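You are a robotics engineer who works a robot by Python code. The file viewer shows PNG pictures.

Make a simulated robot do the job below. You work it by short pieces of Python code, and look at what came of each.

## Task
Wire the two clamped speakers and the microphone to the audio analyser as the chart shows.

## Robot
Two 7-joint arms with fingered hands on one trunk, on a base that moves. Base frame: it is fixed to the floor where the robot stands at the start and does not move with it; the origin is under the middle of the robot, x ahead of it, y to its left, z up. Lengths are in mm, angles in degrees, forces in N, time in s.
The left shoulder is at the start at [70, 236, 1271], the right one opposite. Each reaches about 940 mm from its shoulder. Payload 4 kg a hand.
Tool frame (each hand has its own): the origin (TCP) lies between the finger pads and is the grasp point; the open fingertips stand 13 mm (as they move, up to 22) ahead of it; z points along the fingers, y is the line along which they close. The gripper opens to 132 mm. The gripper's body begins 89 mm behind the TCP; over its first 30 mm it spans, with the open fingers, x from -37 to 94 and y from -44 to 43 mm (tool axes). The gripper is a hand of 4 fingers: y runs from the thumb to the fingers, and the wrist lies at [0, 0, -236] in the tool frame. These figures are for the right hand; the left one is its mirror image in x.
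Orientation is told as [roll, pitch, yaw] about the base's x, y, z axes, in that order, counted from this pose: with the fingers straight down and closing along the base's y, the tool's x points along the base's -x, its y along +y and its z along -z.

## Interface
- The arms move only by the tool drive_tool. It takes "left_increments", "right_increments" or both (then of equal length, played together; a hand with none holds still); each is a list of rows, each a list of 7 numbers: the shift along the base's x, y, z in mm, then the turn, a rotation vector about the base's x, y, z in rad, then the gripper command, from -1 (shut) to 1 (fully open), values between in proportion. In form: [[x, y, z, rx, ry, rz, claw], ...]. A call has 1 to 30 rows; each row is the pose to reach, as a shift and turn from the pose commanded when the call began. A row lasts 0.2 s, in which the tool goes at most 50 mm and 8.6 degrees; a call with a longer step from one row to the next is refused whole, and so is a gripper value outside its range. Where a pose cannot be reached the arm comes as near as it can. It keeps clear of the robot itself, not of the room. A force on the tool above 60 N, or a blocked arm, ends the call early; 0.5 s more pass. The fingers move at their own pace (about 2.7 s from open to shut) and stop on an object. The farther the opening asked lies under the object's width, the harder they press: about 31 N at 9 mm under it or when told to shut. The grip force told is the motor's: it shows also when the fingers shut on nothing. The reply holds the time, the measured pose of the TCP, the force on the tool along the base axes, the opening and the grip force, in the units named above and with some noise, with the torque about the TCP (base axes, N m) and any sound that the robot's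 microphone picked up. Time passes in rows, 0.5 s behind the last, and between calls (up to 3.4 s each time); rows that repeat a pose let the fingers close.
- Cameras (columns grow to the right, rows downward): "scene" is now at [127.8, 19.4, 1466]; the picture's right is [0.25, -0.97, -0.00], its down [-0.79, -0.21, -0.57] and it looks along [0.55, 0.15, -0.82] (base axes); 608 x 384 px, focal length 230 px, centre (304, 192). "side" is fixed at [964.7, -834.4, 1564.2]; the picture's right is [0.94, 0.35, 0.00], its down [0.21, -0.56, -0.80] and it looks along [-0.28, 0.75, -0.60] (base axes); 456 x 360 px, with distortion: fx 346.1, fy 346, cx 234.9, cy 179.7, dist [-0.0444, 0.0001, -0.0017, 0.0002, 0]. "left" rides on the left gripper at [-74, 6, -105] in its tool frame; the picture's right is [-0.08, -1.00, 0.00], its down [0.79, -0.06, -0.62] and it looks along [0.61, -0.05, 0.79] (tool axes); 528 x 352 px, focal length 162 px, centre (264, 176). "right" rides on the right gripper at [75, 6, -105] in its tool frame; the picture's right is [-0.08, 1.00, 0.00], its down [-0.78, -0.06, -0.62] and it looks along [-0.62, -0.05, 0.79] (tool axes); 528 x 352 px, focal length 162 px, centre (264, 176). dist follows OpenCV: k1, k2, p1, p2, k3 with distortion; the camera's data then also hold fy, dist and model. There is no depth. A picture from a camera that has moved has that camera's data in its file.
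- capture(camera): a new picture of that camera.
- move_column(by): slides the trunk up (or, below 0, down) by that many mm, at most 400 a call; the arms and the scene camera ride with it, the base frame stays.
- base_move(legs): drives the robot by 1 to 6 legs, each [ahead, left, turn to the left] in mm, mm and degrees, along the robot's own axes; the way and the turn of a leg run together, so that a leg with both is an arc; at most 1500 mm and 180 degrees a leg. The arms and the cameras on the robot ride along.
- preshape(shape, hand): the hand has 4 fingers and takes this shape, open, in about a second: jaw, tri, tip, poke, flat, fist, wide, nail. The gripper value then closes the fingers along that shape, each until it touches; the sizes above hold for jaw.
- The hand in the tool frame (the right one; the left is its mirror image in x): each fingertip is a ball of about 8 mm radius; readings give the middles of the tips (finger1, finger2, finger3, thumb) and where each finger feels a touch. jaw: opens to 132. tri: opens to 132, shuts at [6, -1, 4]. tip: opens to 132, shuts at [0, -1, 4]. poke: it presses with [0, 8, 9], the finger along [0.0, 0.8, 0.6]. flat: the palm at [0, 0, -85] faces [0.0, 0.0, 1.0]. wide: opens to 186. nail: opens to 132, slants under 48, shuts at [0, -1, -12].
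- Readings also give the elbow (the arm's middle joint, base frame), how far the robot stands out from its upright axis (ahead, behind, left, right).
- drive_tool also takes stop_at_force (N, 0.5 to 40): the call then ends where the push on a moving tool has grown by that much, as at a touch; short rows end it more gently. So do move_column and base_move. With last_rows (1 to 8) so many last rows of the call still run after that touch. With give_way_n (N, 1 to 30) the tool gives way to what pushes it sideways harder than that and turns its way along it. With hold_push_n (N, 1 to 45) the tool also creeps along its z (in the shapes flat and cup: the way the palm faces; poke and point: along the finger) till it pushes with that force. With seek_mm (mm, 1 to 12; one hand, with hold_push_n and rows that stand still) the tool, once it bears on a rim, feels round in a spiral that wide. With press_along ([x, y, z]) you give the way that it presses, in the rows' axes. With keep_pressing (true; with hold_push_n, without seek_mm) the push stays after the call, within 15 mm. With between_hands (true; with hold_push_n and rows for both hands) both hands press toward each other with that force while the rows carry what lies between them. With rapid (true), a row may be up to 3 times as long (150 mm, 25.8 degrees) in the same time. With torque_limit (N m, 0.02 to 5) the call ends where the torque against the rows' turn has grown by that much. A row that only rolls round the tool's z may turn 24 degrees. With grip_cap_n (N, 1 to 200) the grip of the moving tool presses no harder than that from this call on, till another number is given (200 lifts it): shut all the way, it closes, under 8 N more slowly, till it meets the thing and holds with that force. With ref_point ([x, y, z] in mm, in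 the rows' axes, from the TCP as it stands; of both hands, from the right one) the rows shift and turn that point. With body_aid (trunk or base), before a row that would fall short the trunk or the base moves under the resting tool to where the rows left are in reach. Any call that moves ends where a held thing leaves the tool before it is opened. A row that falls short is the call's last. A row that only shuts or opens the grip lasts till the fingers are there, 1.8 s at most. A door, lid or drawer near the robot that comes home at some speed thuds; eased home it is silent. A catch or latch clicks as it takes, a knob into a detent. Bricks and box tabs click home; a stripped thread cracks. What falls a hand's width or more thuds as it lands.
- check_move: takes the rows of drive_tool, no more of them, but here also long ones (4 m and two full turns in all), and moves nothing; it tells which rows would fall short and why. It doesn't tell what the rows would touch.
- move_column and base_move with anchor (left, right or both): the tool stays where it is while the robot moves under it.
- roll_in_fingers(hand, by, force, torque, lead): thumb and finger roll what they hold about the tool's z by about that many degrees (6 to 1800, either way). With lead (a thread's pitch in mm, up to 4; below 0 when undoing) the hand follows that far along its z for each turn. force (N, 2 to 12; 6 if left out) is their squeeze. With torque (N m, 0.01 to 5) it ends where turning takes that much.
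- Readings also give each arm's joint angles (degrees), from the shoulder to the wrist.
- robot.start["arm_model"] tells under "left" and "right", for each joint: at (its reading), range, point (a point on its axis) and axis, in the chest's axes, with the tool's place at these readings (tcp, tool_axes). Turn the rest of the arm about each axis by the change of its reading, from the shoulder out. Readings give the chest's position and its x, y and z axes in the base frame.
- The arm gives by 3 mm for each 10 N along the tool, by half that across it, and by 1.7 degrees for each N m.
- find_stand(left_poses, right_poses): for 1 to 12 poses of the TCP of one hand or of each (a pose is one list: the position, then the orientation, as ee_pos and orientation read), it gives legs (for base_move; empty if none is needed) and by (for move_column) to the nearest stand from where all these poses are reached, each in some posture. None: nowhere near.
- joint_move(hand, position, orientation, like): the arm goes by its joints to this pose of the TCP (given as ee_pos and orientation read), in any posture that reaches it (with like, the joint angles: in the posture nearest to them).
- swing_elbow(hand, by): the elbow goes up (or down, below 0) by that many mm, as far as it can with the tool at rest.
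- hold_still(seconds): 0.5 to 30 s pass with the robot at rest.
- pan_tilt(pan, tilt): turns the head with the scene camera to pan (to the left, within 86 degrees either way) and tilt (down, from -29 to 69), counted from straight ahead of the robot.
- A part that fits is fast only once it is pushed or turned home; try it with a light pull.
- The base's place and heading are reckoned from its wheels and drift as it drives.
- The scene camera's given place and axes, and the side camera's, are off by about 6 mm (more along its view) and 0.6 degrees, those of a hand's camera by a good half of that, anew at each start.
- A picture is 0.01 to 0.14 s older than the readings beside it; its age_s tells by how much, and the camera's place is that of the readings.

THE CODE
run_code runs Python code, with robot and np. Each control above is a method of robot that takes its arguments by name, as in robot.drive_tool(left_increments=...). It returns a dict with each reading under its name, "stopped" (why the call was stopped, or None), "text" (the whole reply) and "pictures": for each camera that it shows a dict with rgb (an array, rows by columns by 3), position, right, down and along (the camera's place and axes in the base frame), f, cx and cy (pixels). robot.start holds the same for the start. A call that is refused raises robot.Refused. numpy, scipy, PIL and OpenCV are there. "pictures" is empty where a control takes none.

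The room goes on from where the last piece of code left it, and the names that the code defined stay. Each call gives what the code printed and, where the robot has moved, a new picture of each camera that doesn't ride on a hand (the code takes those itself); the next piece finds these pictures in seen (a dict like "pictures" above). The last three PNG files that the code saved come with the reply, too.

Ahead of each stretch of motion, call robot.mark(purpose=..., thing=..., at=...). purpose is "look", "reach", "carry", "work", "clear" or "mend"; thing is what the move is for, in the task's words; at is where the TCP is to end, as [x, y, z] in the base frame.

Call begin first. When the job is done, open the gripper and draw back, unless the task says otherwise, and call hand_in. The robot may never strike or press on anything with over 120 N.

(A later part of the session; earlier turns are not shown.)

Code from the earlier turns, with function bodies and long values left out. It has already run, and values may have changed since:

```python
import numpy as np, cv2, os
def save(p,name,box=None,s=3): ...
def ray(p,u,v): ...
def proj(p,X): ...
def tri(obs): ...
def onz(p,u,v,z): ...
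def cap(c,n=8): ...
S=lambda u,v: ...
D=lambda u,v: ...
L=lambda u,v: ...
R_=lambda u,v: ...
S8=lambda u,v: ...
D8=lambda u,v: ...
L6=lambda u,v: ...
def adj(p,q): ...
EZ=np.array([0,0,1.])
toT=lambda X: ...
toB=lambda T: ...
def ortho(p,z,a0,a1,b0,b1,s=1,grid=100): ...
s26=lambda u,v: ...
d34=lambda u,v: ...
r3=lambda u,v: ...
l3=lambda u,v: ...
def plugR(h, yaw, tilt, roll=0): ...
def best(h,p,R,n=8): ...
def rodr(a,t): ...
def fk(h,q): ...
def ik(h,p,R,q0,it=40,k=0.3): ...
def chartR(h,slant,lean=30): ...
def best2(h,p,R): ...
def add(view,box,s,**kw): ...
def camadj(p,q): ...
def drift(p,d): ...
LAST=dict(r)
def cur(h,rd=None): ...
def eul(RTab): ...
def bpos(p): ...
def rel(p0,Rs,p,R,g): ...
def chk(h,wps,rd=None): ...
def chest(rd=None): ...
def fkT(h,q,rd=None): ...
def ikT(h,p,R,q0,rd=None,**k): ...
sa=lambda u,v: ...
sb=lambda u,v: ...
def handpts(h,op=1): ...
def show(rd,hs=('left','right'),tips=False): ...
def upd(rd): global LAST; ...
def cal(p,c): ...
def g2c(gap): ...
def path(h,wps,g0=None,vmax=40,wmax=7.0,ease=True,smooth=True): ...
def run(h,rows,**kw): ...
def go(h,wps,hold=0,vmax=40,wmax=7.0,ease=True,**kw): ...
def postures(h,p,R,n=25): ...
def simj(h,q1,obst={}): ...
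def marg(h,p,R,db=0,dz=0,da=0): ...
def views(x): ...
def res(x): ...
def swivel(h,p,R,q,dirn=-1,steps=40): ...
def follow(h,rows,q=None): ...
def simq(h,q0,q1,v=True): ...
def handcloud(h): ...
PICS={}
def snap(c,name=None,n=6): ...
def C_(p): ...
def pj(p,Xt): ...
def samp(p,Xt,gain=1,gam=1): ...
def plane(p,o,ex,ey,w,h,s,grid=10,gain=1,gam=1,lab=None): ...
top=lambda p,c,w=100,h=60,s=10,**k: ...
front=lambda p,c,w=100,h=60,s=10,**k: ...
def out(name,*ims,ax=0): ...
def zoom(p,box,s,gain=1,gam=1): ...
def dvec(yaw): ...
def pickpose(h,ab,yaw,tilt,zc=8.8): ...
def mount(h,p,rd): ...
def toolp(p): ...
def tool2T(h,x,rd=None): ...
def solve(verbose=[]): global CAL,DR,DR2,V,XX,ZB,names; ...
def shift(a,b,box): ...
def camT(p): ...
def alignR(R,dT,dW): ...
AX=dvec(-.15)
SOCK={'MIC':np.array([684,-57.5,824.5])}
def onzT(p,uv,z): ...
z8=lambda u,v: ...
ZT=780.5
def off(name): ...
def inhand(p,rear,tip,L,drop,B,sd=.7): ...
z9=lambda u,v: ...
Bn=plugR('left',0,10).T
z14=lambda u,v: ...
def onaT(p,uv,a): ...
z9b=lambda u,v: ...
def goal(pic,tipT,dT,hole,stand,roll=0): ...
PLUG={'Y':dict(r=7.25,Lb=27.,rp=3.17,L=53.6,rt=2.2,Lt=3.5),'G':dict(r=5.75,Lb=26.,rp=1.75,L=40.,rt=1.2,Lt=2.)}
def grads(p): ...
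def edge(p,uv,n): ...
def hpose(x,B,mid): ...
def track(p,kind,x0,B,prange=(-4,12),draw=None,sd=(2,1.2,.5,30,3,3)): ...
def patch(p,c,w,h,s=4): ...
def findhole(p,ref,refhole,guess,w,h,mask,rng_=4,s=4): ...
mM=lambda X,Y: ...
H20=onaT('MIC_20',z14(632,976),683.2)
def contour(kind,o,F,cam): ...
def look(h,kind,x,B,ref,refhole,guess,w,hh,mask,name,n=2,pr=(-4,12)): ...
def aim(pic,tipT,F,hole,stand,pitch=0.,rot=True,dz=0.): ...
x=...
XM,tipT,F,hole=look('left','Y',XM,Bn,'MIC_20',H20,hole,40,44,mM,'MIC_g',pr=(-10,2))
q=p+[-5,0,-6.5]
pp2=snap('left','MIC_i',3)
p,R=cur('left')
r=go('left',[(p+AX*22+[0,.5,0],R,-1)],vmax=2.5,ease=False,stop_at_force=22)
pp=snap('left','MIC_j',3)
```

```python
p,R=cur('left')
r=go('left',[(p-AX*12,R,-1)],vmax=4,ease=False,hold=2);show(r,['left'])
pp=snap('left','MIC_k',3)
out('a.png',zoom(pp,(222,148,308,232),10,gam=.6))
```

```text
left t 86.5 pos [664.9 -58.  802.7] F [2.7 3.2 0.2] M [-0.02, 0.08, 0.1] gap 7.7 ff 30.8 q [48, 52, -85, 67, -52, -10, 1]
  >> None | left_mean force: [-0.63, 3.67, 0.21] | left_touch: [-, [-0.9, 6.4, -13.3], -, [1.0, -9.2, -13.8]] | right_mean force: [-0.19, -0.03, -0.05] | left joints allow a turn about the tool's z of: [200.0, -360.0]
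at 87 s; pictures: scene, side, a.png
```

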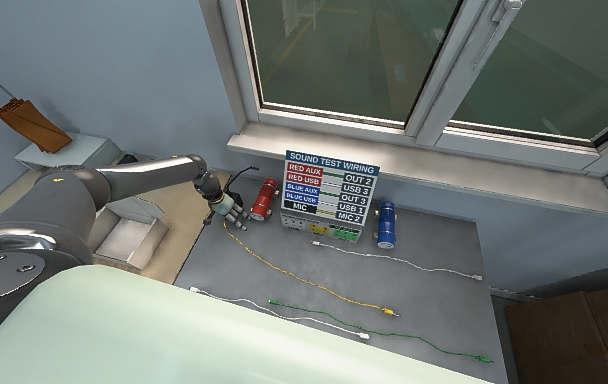

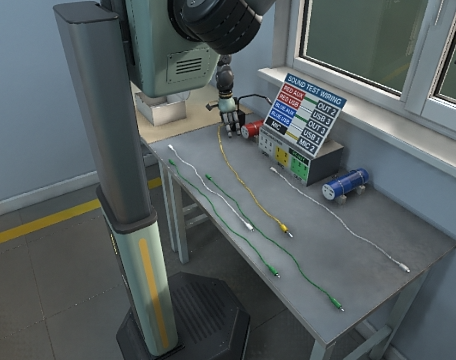

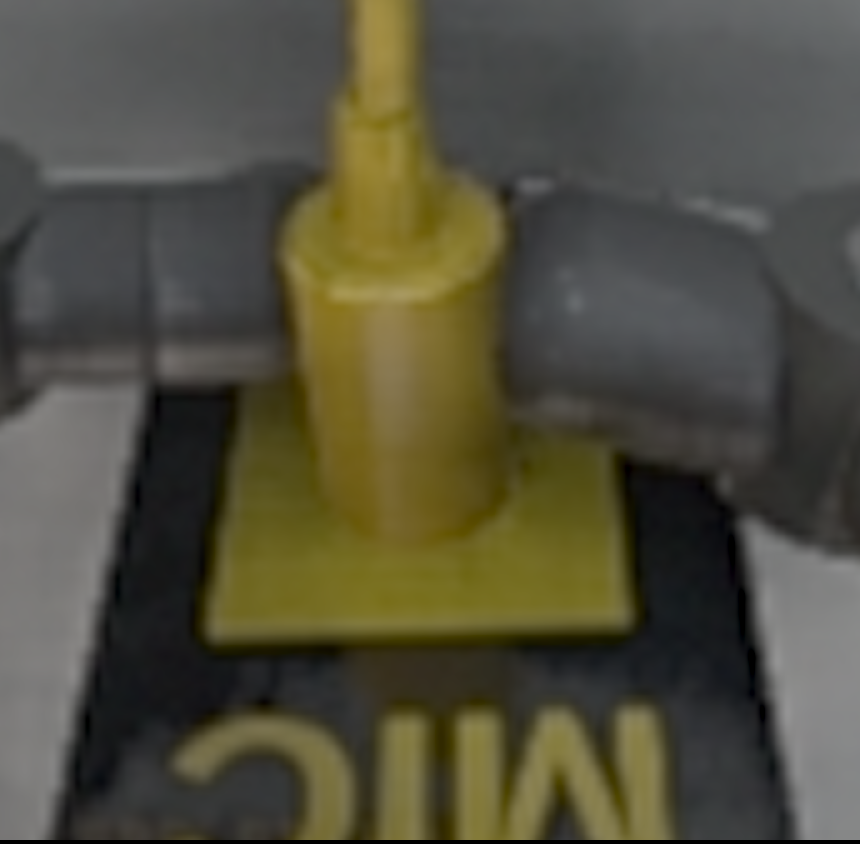

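```python
print(LAST['left_fingertips'])
p,R=cur('left')
robot.mark(purpose='clear',thing='yellow plug in the microphone',at=bpos(p+[-25,0,45]))
r=run('left',[(p+[1.5,1.5,0],R,g2c(25))]);show(r,['left'])
p,R=cur('left')
PINN=np.array([0,-1.,-12.])
Rs=plugR('left',-8,30,-6)
Ps=np.array([648,-426,ZT+58])-Rs@PINN
rows=path('left',[(p+[-6,0,28],R,g2c(25)),(p+[-50,-30,62],plugR('left',-8,10),g2c(20)),(Ps+[-35,70,15],Rs,g2c(4)),(Ps,Rs,g2c(2))],vmax=32)
print(len(rows),chk('left',[(p,R) for p,R,g in rows]+[(Ps+[16,0,-46],Rs),(Ps+[-85,0,-46],Rs)]).split('\n')[0])
r=run('left',rows[:3]);
robot.mark(purpose='reach',thing='white cable plug by the analyser',at=bpos(Ps+[16,0,-46]))
r=run('left',rows[3:]);show(r,['left'],True)
p=snap('left','W2a_s');save(p,'b.png',None,3)
out('a.png',top(C_(p),(648,-430,ZT+8),90,50,14,gam=.8))
```

```text
[[-23.0, 87.2, 0.0], [-0.8, 10.3, -12.2], [23.6, 78.7, 3.5], [0.4, -15.0, -13.8]]
left t 87.9 pos [664.3 -56.2 804.1] F [ 0.3  0.7 -0.3] M [-0.04, -0.0, 0.01] gap 25.8 ff 0.1 q [49, 53, -85, 67, -52, -10, 1]
  >> None | left joints allow a turn about the tool's z of: [200.0, -360.0]
16 every row is in reach
left t 92.4 pos [ 652.7 -429.7  829.4] F [ 0.1 -0.1 -0.7] M [0.01, -0.0, 0.0] gap 0.0 ff 31.1 q [36, 34, -88, 96, -13, -54, 7]
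  tips [[-23.2, 96.0, -6.0], [-0.2, 5.2, -11.0], [22.8, 96.8, -7.5], [0.2, -8.6, -12.7]]
  >> None | left joints allow a turn about the tool's z of: [240.0, -210.0]
at 92 s; pictures: scene, side, b.png, a.png
```

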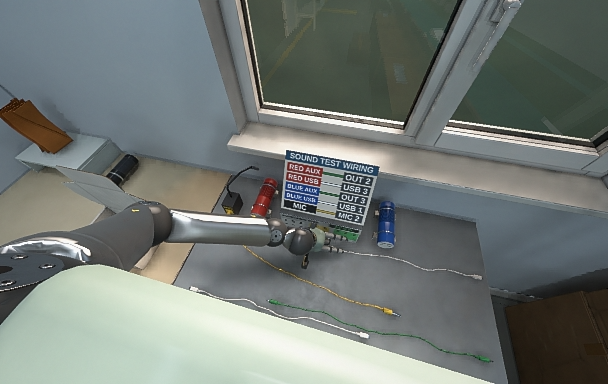

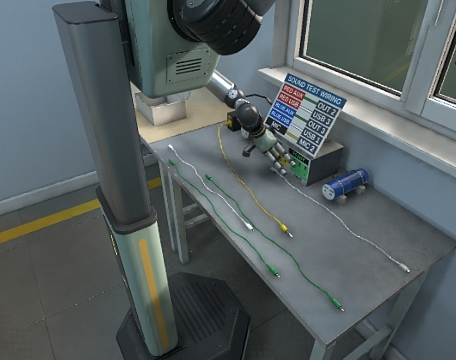

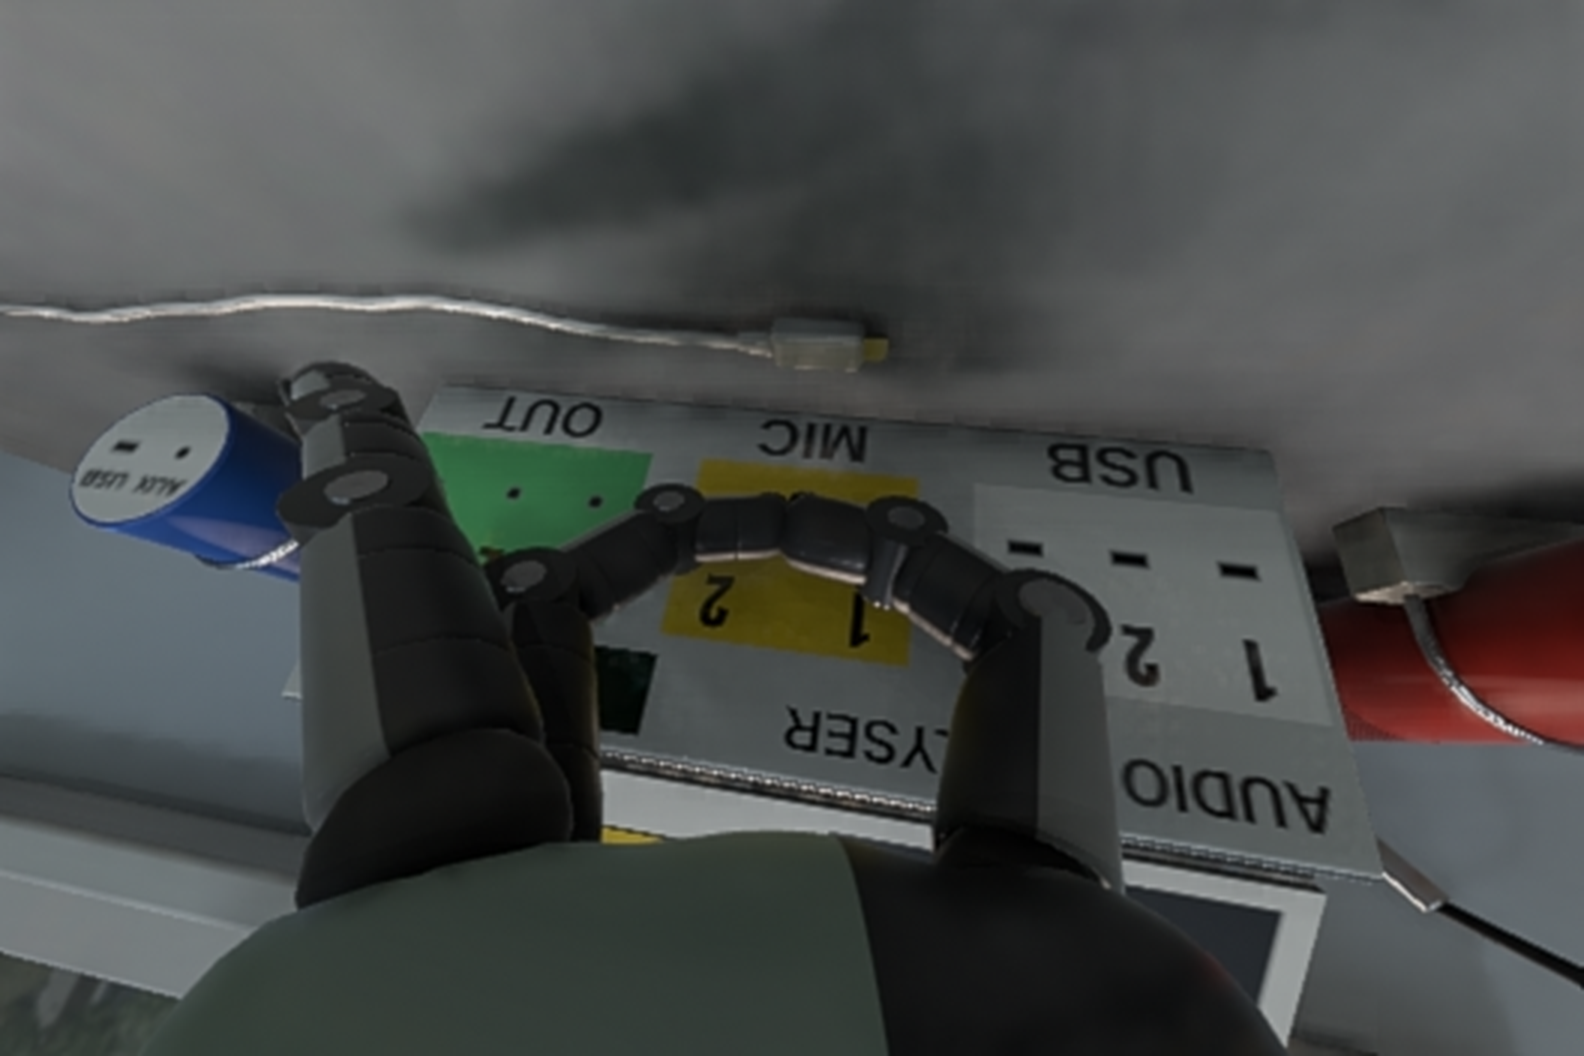

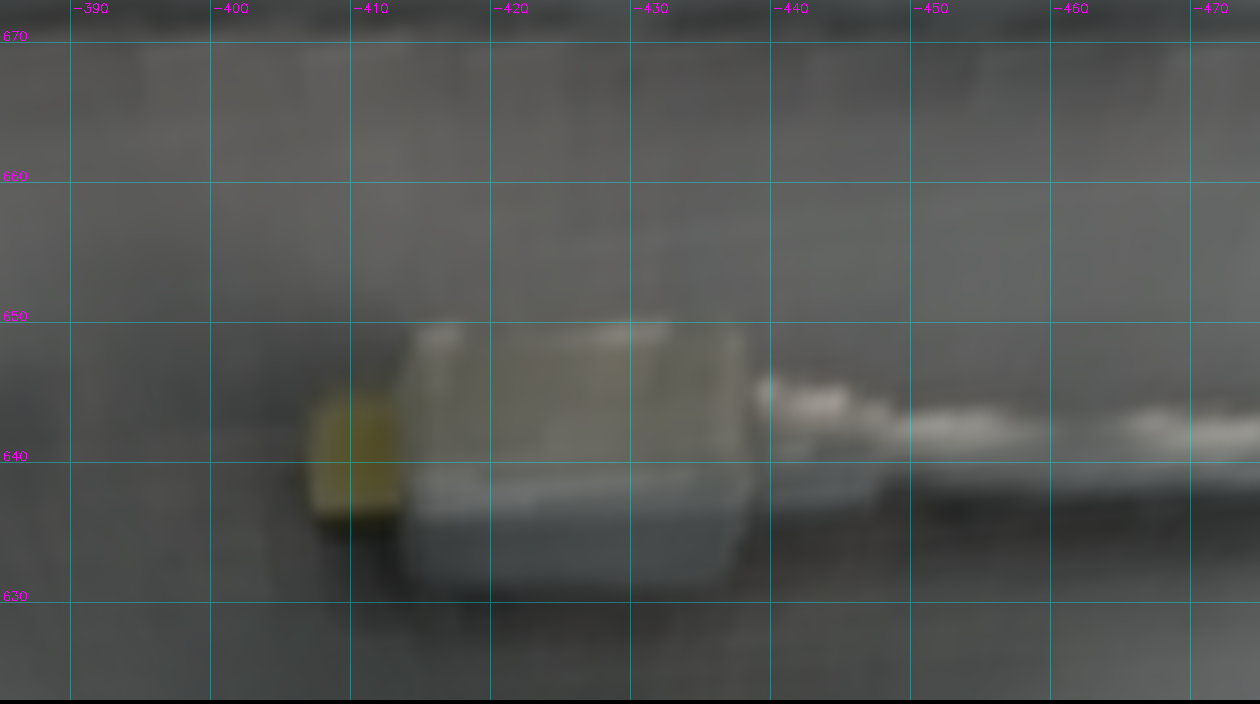

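```python
pc=C_('W2a_s')
out('a.png',front(pc,(684,-430,835),320,130,5,gam=.7,grid=20))
out('b.png',front(pc,(681.5,-680,822),80,80,8,gam=.7))
o_=off('W2a_s');print(o_)
Pd=np.array([662.5,-426,ZT+12])-Rs@PINN+o_*.5
r=go('left',[(Pd+[-2,0,25],Rs,g2c(6)),(Pd+[0,0,5],Rs,g2c(6))],vmax=12);show(r,['left'])
r=go('left',[(Pd+[0,0,-4],Rs,g2c(6))],vmax=2,ease=False,stop_at_force=2.5);show(r,['left'],True)
p=snap('left','W2a_s2',3);out('c.png',zoom(p,(170,100,360,230),7,gam=.6));print(toolp(p)[0])
```

```text
[ 1.9  0.  -1.4]
left t 94.1 pos [ 665.8 -427.4  786.1] F [-0.1  0.  -0.1] M [-0.0, 0.02, -0.01] gap 5.8 ff 0.0 q [36, 30, -91, 86, -8, -47, 4]
  >> None | left joints allow a turn about the tool's z of: [230.0, -210.0]
left t 95.8 pos [ 669.6 -429.4  780. ] F [0.2 0.2 0.7] M [0.0, 0.0, 0.04] gap 6.1 ff 0.1 q [36, 29, -90, 84, -8, -46, 4]
  tips [[-23.1, 102.3, -11.6], [0.4, 10.6, -10.0], [23.2, 97.9, -7.9], [-0.2, -11.4, -13.2]]
  >> stopped in row 5 (left hand): the force on the tool changed by as much as was asked; the commanded pose now lies on the row's line, as far along as the tool got | left_touch: [-, -, -, [-6.3, -14.2, -4.1]] | left joints allow a turn about the tool's z of: [230.0, -200.0] | stopped in row 5 (left hand): the force on the tool changed by as much as was asked; the commanded pose now lies on the row's line, as far along as the tool got
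[ 669.  -429.6  780.6]
at 96 s; pictures: scene, side, a.png, b.png, c.png
```

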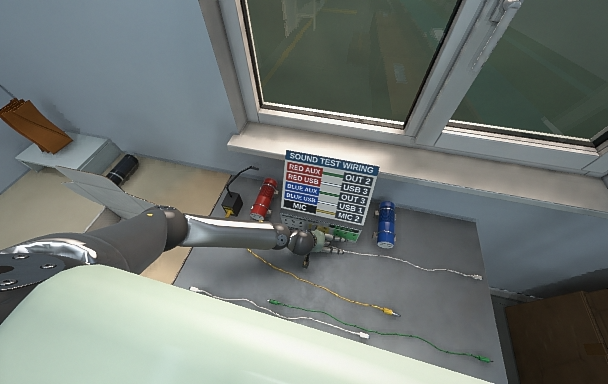

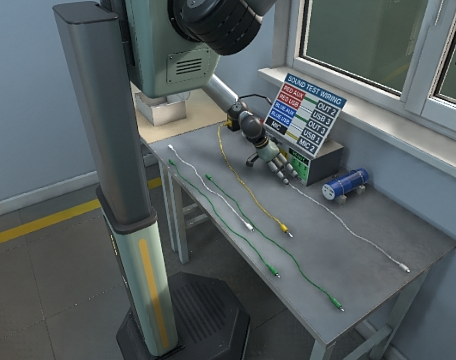

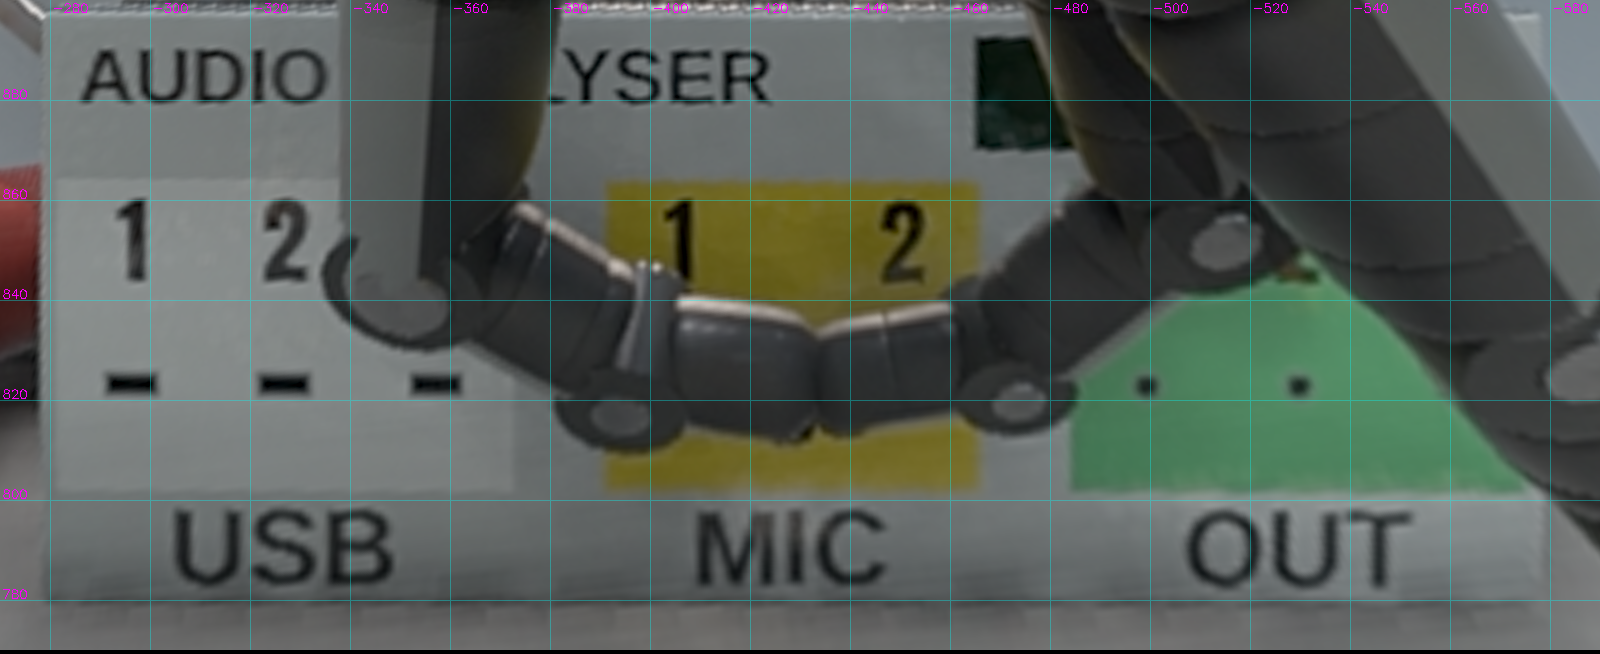

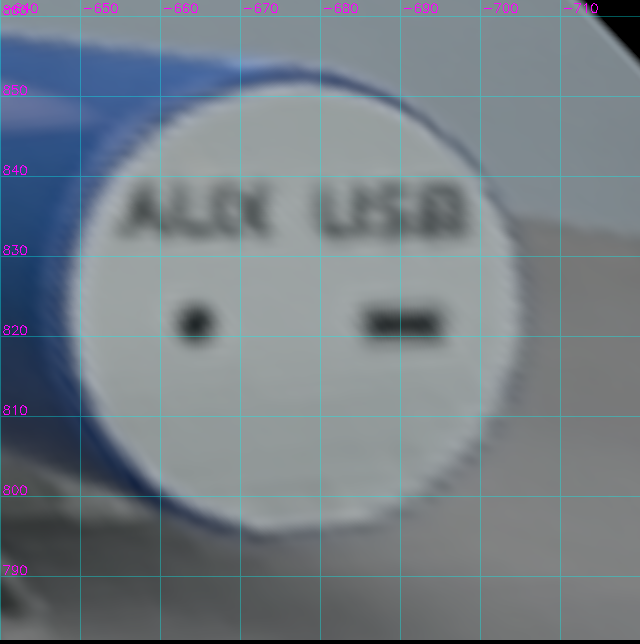

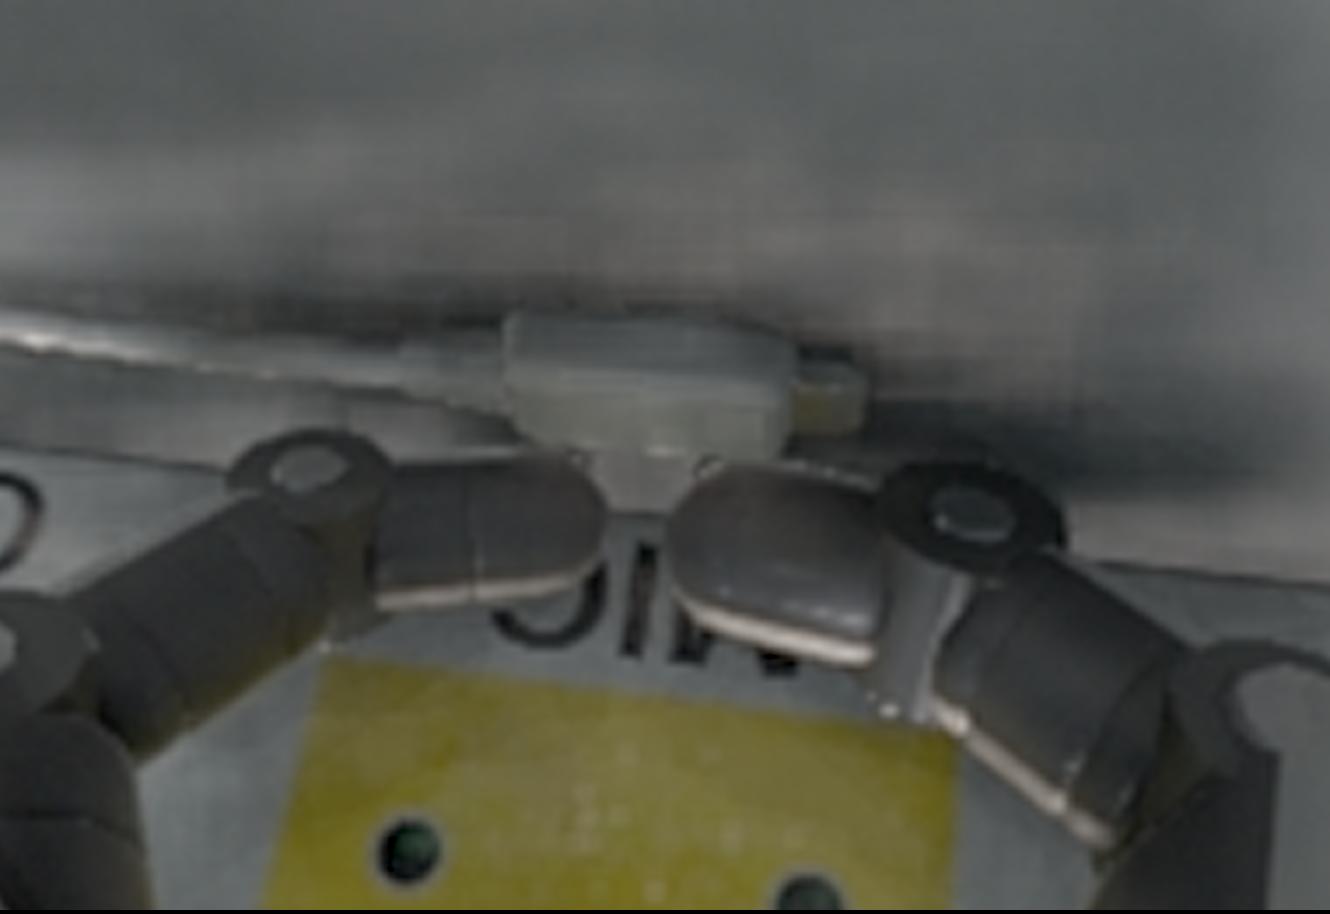

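```python
p,R=cur('left')
robot.mark(purpose='work',thing='white cable plug, drawn away from the analyser',at=bpos(p+[-108,-18,1]))
r=go('left',[(p+[-6,0,1],R,g2c(6)),(p+[-55,-5,1],R,g2c(6)),(p+[-108,-18,1],rodr(EZ,np.radians(-6))@R,g2c(6))],vmax=12);show(r,['left'],True)
p=snap('left','W2a_s3',3);out('c.png',zoom(p,(170,100,360,230),7,gam=.6));print(toolp(p)[0])
out('a.png',top(C_(p),(545,-450,ZT+6.5),120,80,10,gam=.8))
```

```text
left t 98.5 pos [ 562.6 -447.1  781. ] F [-0.3  0.3  0.4] M [-0.02, -0.0, 0.01] gap 6.1 ff 0.1 q [33, 32, -102, 96, 6, -52, -4]
  tips [[-23.1, 102.3, -11.6], [0.4, 10.6, -10.0], [23.5, 102.6, -11.5], [-0.2, -11.4, -13.2]]
  >> None | left joints allow a turn about the tool's z of: [220.0, -230.0]
[ 561.8 -447.6  781. ]
at 98 s; pictures: scene, side, c.png, a.png
```

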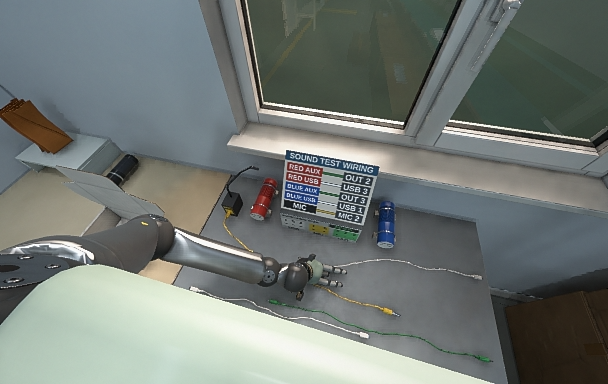

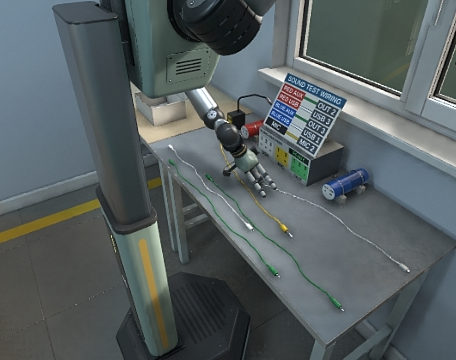

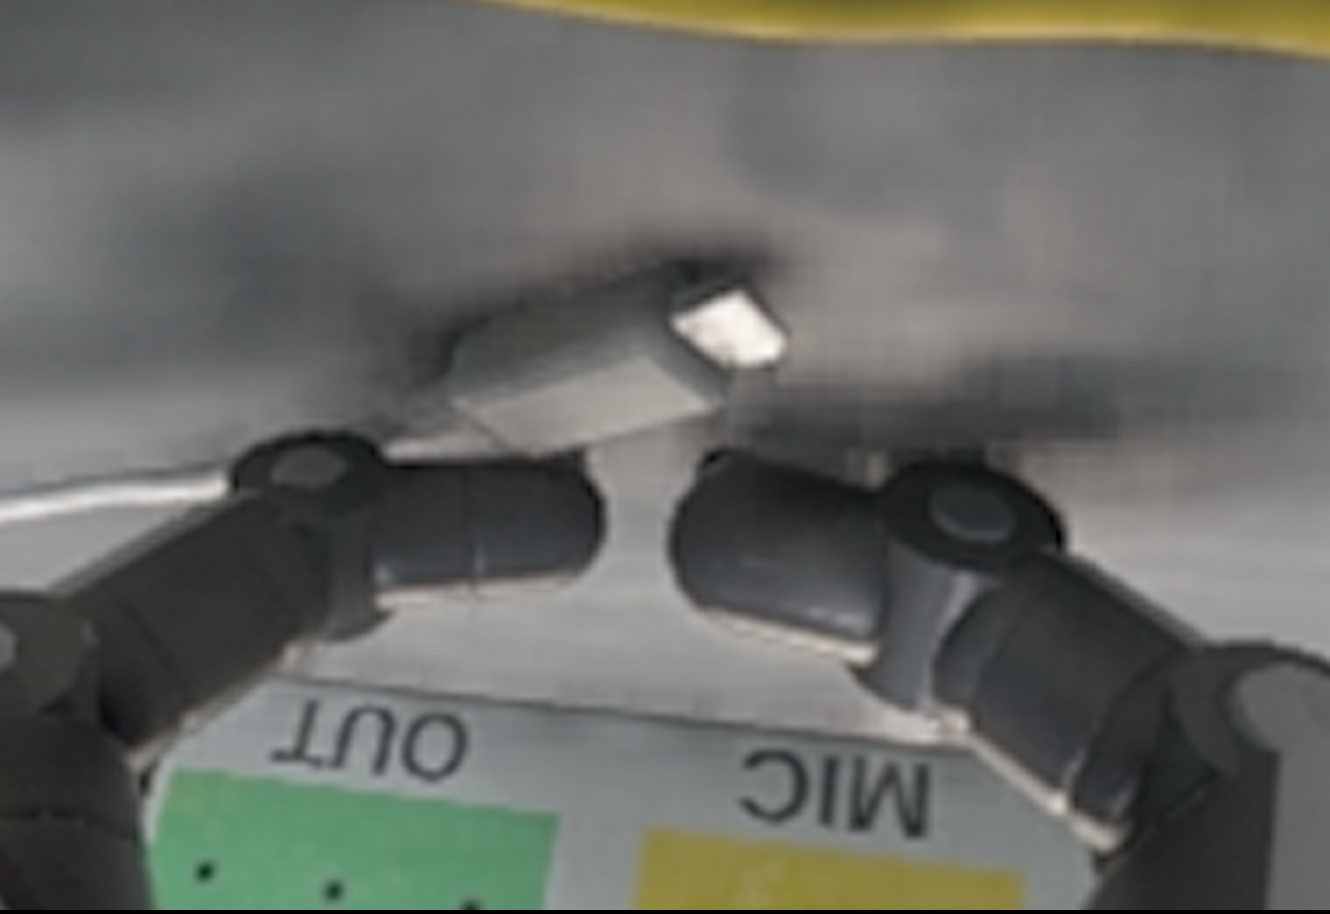

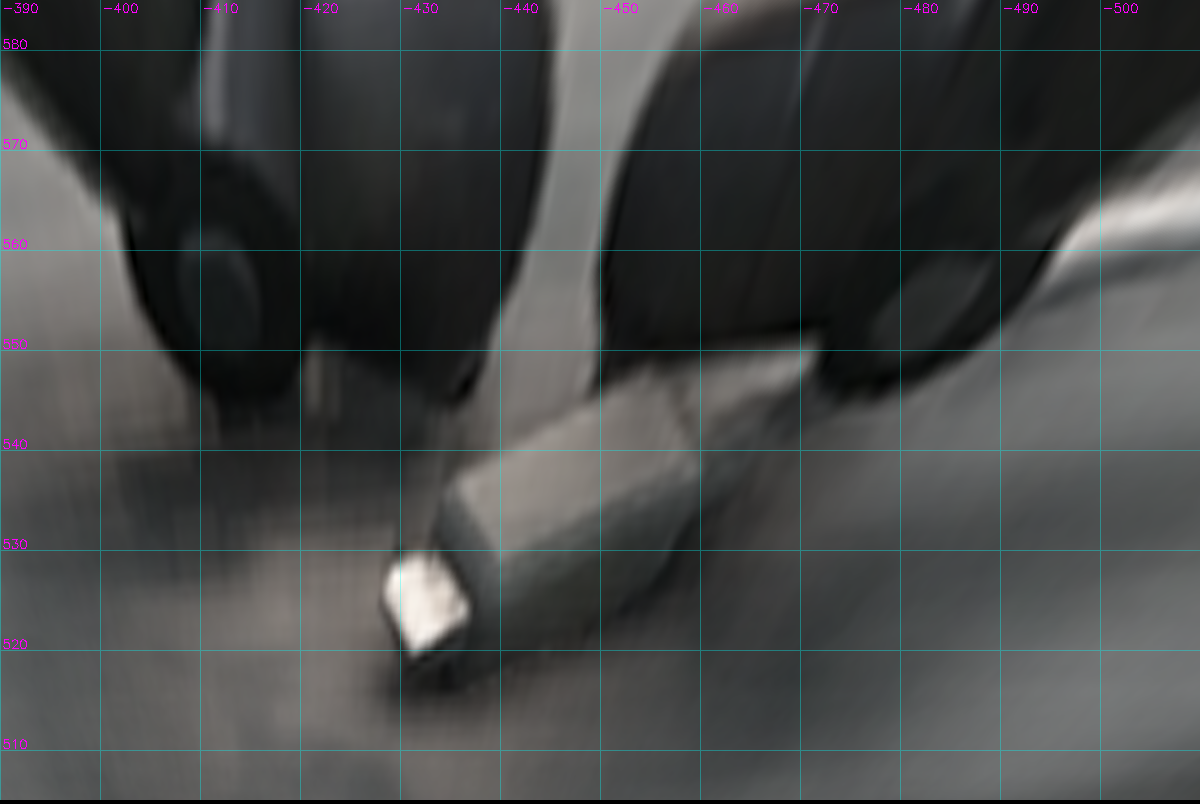

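```python
for k,v in dict(USB1=(680.6,-298.6,824.3),USB3=(680.6,-358.6,824.3),MIC2=(680.6,-450.5,824),OUT2=(680.6,-527,824),OUT3=(680.6,-557,824),BAUX=(680.6,-663,821.8),BUSB=(680.6,-689,821.8),RAUX=(680.6,-165,821.5),RUSB=(680.6,-191,821.5)).items(): SOCK[k]=np.array(v,float)
p,R=cur('left')
Rk=plugR('left',115,0);Pk=np.array([543,-463,ZT+36])-Rk@PINN
robot.mark(purpose='reach',thing='white cable plug',at=bpos(Pk-[0,0,26]))
rows=path('left',[(p+[6,0,25],R,g2c(6)),(Pk+[5,10,18],plugR('left',50,8),g2c(14)),(Pk,Rk,g2c(18))],vmax=25,wmax=8)
print(len(rows),chk('left',[(p,R) for p,R,g in rows]+[(Pk-[0,0,28],Rk),((560,-330,830),plugR('left',60,0)),((650,-191,815),plugR('left',0,0))]).split('\n')[0])
print(follow('left',rows))
```

```text
20 every row is in reach
(array([ -3. ,   1.8, -34.9,  90.3,   3.9, -86.8,  57.2]), np.float64(4.750519349371027e-13), np.float64(24.782482946460895))
at 98 s; pictures: scene, side
```

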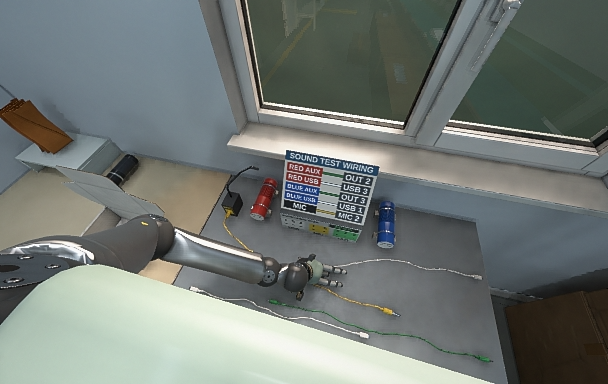

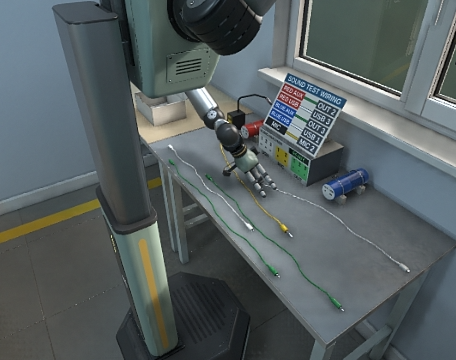

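```python
r=run('left',rows);show(r,['left'],True)
p=snap('left','W2a_h');out('c.png',zoom(p,(200,110,330,220),10,gam=.8));print(toolp(p)[0])
def alongv(p,c,yaw,w=70,h=40,s=16,**k):
    u=dvec(yaw);im=plane(p,c,u,np.cross(EZ,u),w,h,s,grid=0,**k);im=np.ascontiguousarray(im);ov=im.copy()
    for g in range(-int(w/2//5)*5,int(w/2)+1,5):
        x=int((g+w/2)*s);cv2.line(ov,(x,0),(x,im.shape[0]),(0,255,255),1)
        for I in(im,ov): cv2.putText(I,str(g),(x+2,12),0,.45,(255,0,255),1)
    for g in range(-int(h/2//5)*5,int(h/2)+1,5):
        y=int((h/2-g)*s);cv2.line(ov,(0,y),(im.shape[1],y),(0,255,255),1)
        for I in(im,ov): cv2.putText(I,str(g),(2,y-2),0,.45,(255,0,255),1)
    return cv2.addWeighted(im,.7,ov,.3,0)
out('a.png',alongv(C_(p),(540,-452,ZT+6.5),115))
```

```text
left t 102.8 pos [ 543.7 -464.5  805.8] F [ 0.3 -0.   0.6] M [-0.01, -0.03, -0.01] gap 16.4 ff 0.0 q [-3, 2, -36, 91, 8, -87, 54]
  tips [[-23.1, 102.3, -11.6], [0.6, 16.3, -9.8], [23.8, 103.3, -11.8], [0.3, -18.0, -12.3]]
  >> None | left joints allow a turn about the tool's z of: [360.0, -120.0]
[ 543.6 -462.3  806.1]
at 103 s; pictures: scene, side, c.png, a.png
```

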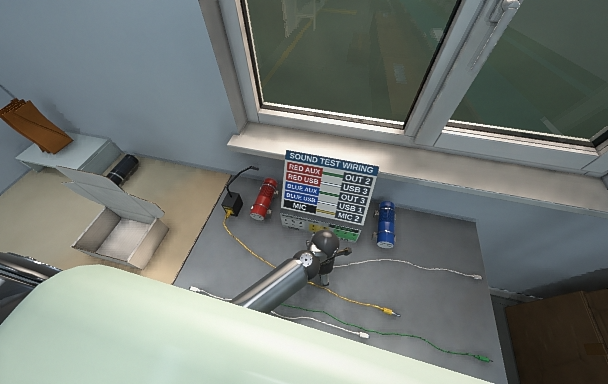

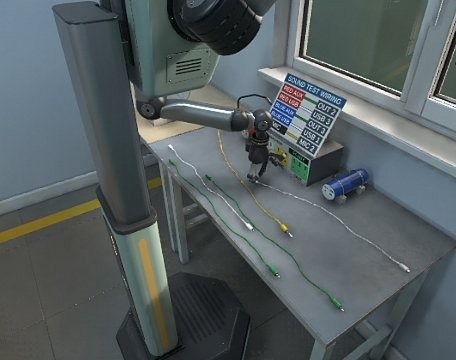

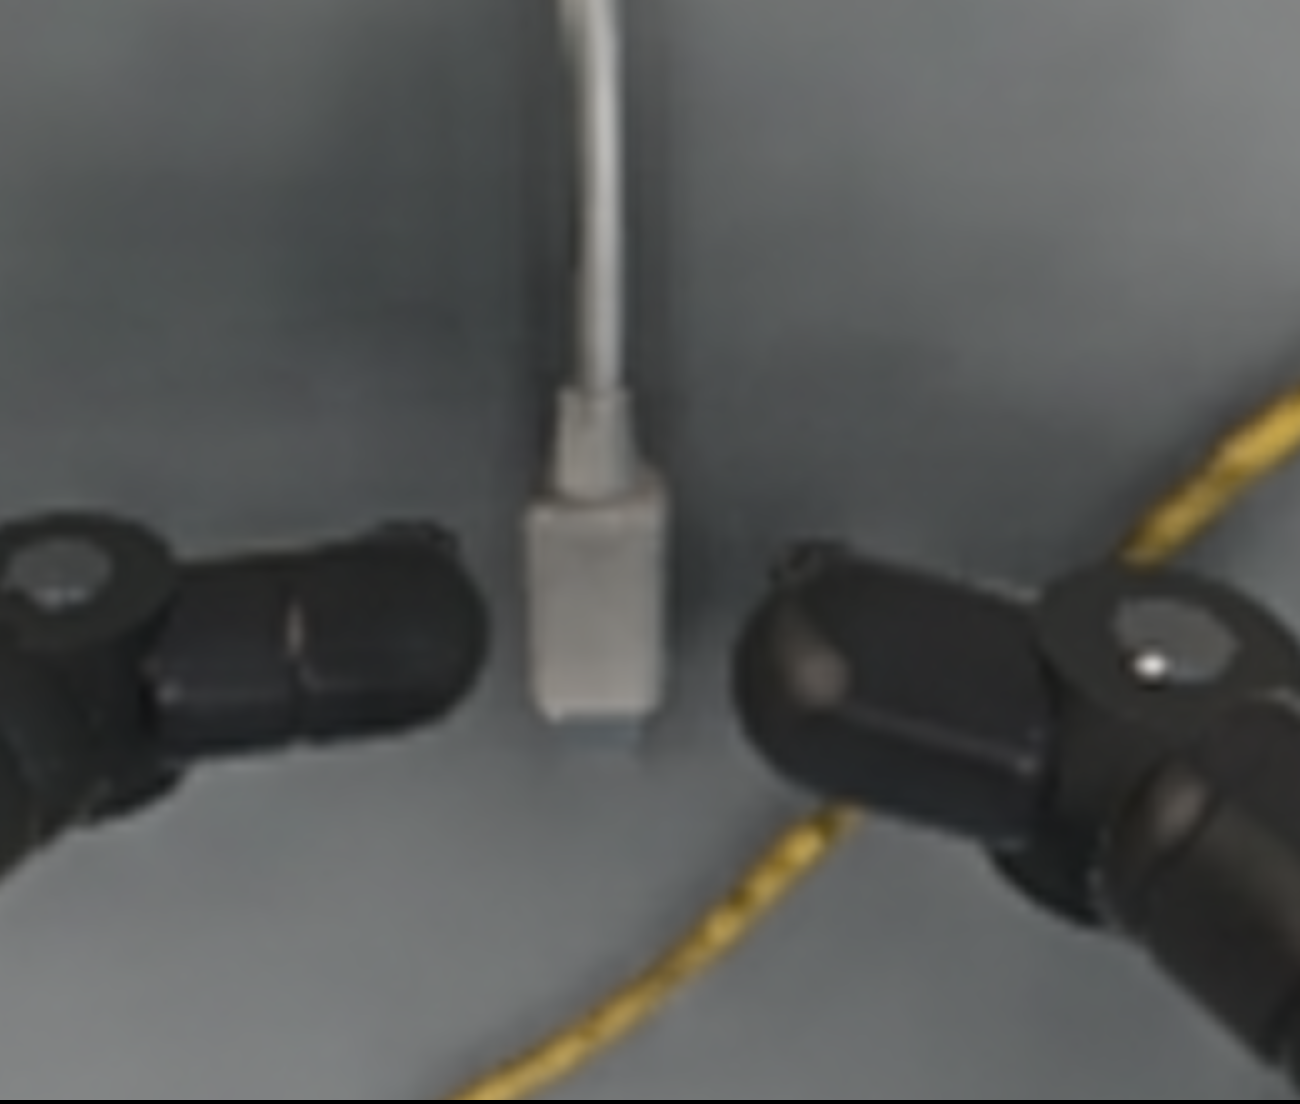

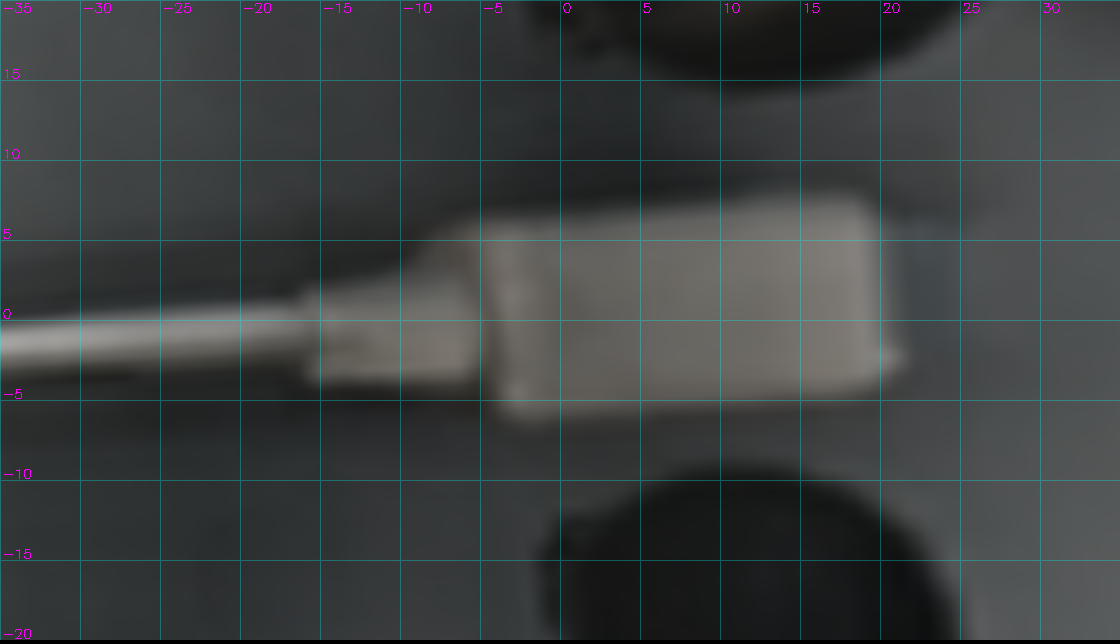

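```python
PLUG['U']=dict(w=6.1,t=3.2,Lb=24.,ws=4.2,ts=1.3,L=31.)
u=dvec(115);rear=np.array([540,-452,0])-4.2*u;yawp=119.5;u=dvec(yawp)
def descend(pic,rear,yawp,back,gap,F=3):
    h=PICS[pic]['kind'];pt,Rt=toolp(pic);p,R=cur(h)
    Rk=plugR(h,yawp,0);Pk=np.array(rear,float)-back*dvec(yawp);Pk[2]=ZT+10;Pk=Pk-Rk@PINN
    Pk=Pk+(p-pt);Rk=Rk@Rt.T@R
    r=go(h,[(Pk+[0,0,10],Rk,g2c(gap)),(Pk+[0,0,4.5],Rk,g2c(gap))],vmax=12,wmax=4)
    p,R=cur(h)
    r=go(h,[(p+[0,0,-10],R,g2c(gap))],vmax=2,ease=False,stop_at_force=F);show(r,[h],True)
    return r
r=descend('W2a_h',rear,yawp,7.5,17)
p=snap('left','W2a_0');out('c.png',zoom(p,(220,140,310,230),12,gam=.8));print(toolp(p)[0])
```

```text
left t 105.5 pos [ 546.  -462.6  776.4] F [-0.2  0.1  1.4] M [-0.01, 0.0, 0.0] gap 17.3 ff 0.1 q [-3, 1, -35, 85, 10, -82, 56]
  tips [[-23.1, 102.3, -11.6], [0.7, 17.3, -11.2], [23.8, 103.3, -11.8], [0.3, -18.0, -12.3]]
  >> stopped in row 5 (left hand): the force on the tool changed by as much as was asked; the commanded pose now lies on the row's line, as far along as the tool got | left joints allow a turn about the tool's z of: [360.0, -70.0] | stopped in row 5 (left hand): the force on the tool changed by as much as was asked; the commanded pose now lies on the row's line, as far along as the tool got
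[ 546.1 -462.1  777.5]
at 105 s; pictures: scene, side, c.png
```

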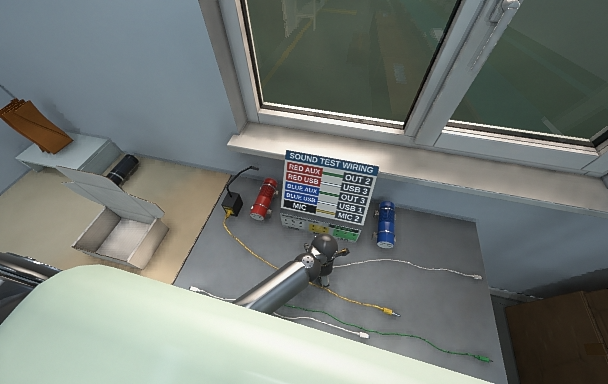

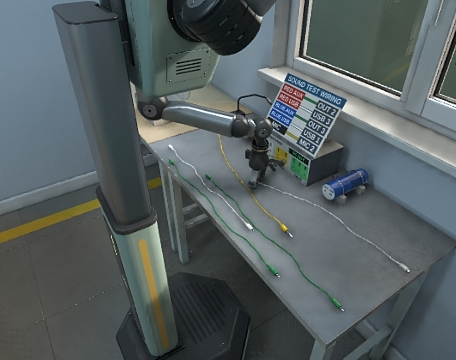

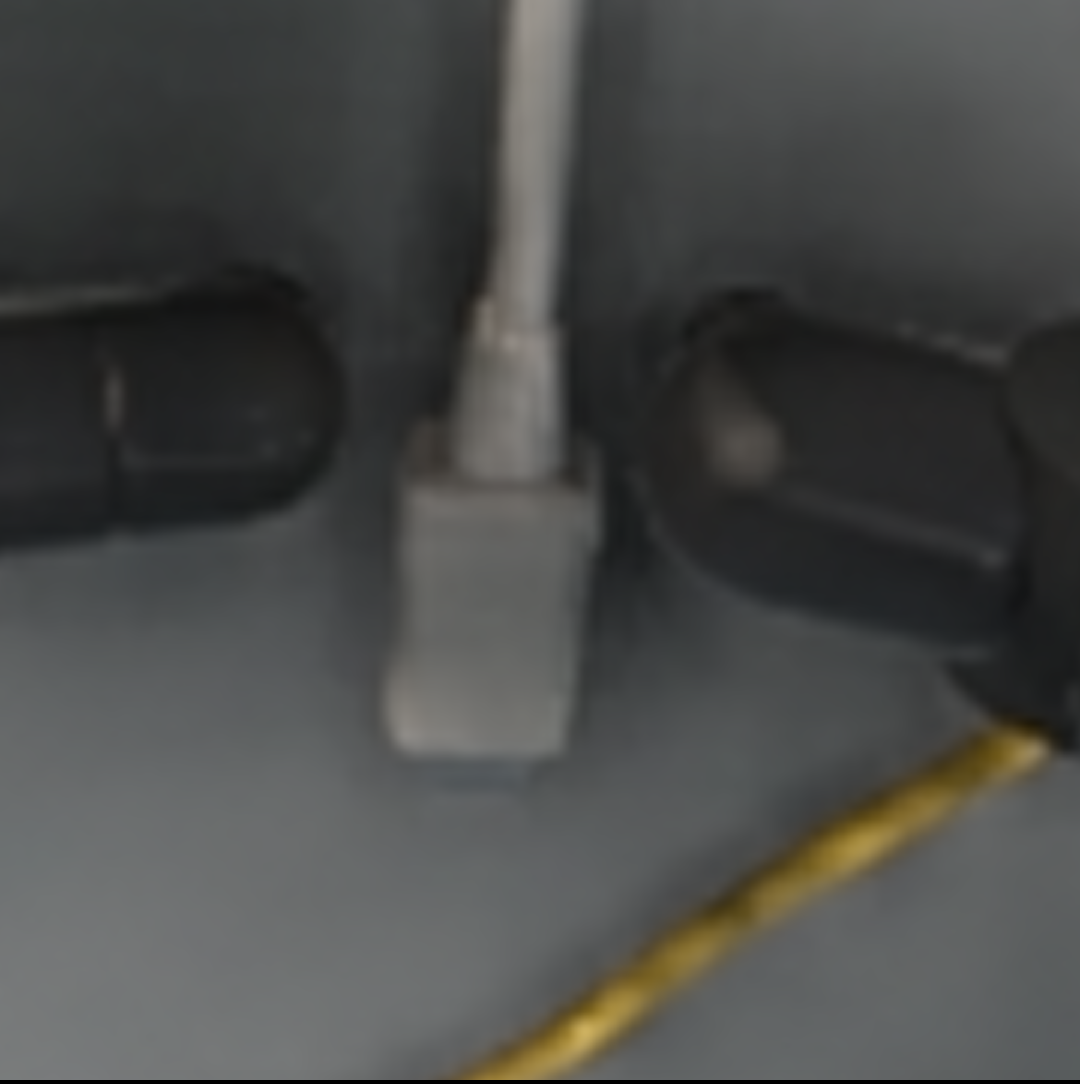

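```python
B0=plugR('left',0,0).T
x,tipT,F,sc=track('W2a_0','U',[-7.5,0,6.6,0,0,0],B0,prange=(0,0),draw=1,sd=(3,2,.2,.3,3,.3));print(x.round(1),sc)
if x[0]<-6.3:
    p,R=cur('left')
    r=run('left',[(p,R,g2c(17))]*2+[(p,R,-1)]*2,hold_push_n=3.5,press_along=[0,0,-1],grip_cap_n=7);show(r,['left'],True)
    p=snap('left','W2a_c');x,tipT,F,sc=track('W2a_c','U',x,B0,prange=(-6,6),draw=1,sd=(3,2,.5,30,5,5));print(x.round(1),sc)
    out('c.png',PICS['W2a_0']['ov'],p['ov'],ax=1)
else: out('c.png',PICS['W2a_0']['ov'])
```

```text
[-7.5 -0.1  6.6  0.  -1.   0. ] 4.661125421024906
left t 106.8 pos [ 546.2 -462.1  776.6] F [-0.9 -1.8  2.8] M [-0.02, -0.04, 0.0] gap 6.1 ff 1.3 q [-3, 1, -35, 85, 10, -82, 56]
  tips [[-23.1, 102.3, -11.6], [0.0, 10.2, -10.9], [23.8, 103.3, -11.8], [0.2, -12.2, -13.4]]
  >> None | left_mean force: [0.07, -0.21, 2.67] | left_touch: [-, [1.3, 8.8, -5.8], -, [0.8, -11.1, -4.8]] | right_mean force: [0.18, -0.06, -0.06] | left joints allow a turn about the tool's z of: [360.0, -70.0]
[-11.1  -0.7   6.6  -1.   -2.4   1.3] 5.186329584853461
at 107 s; pictures: scene, side, c.png
```

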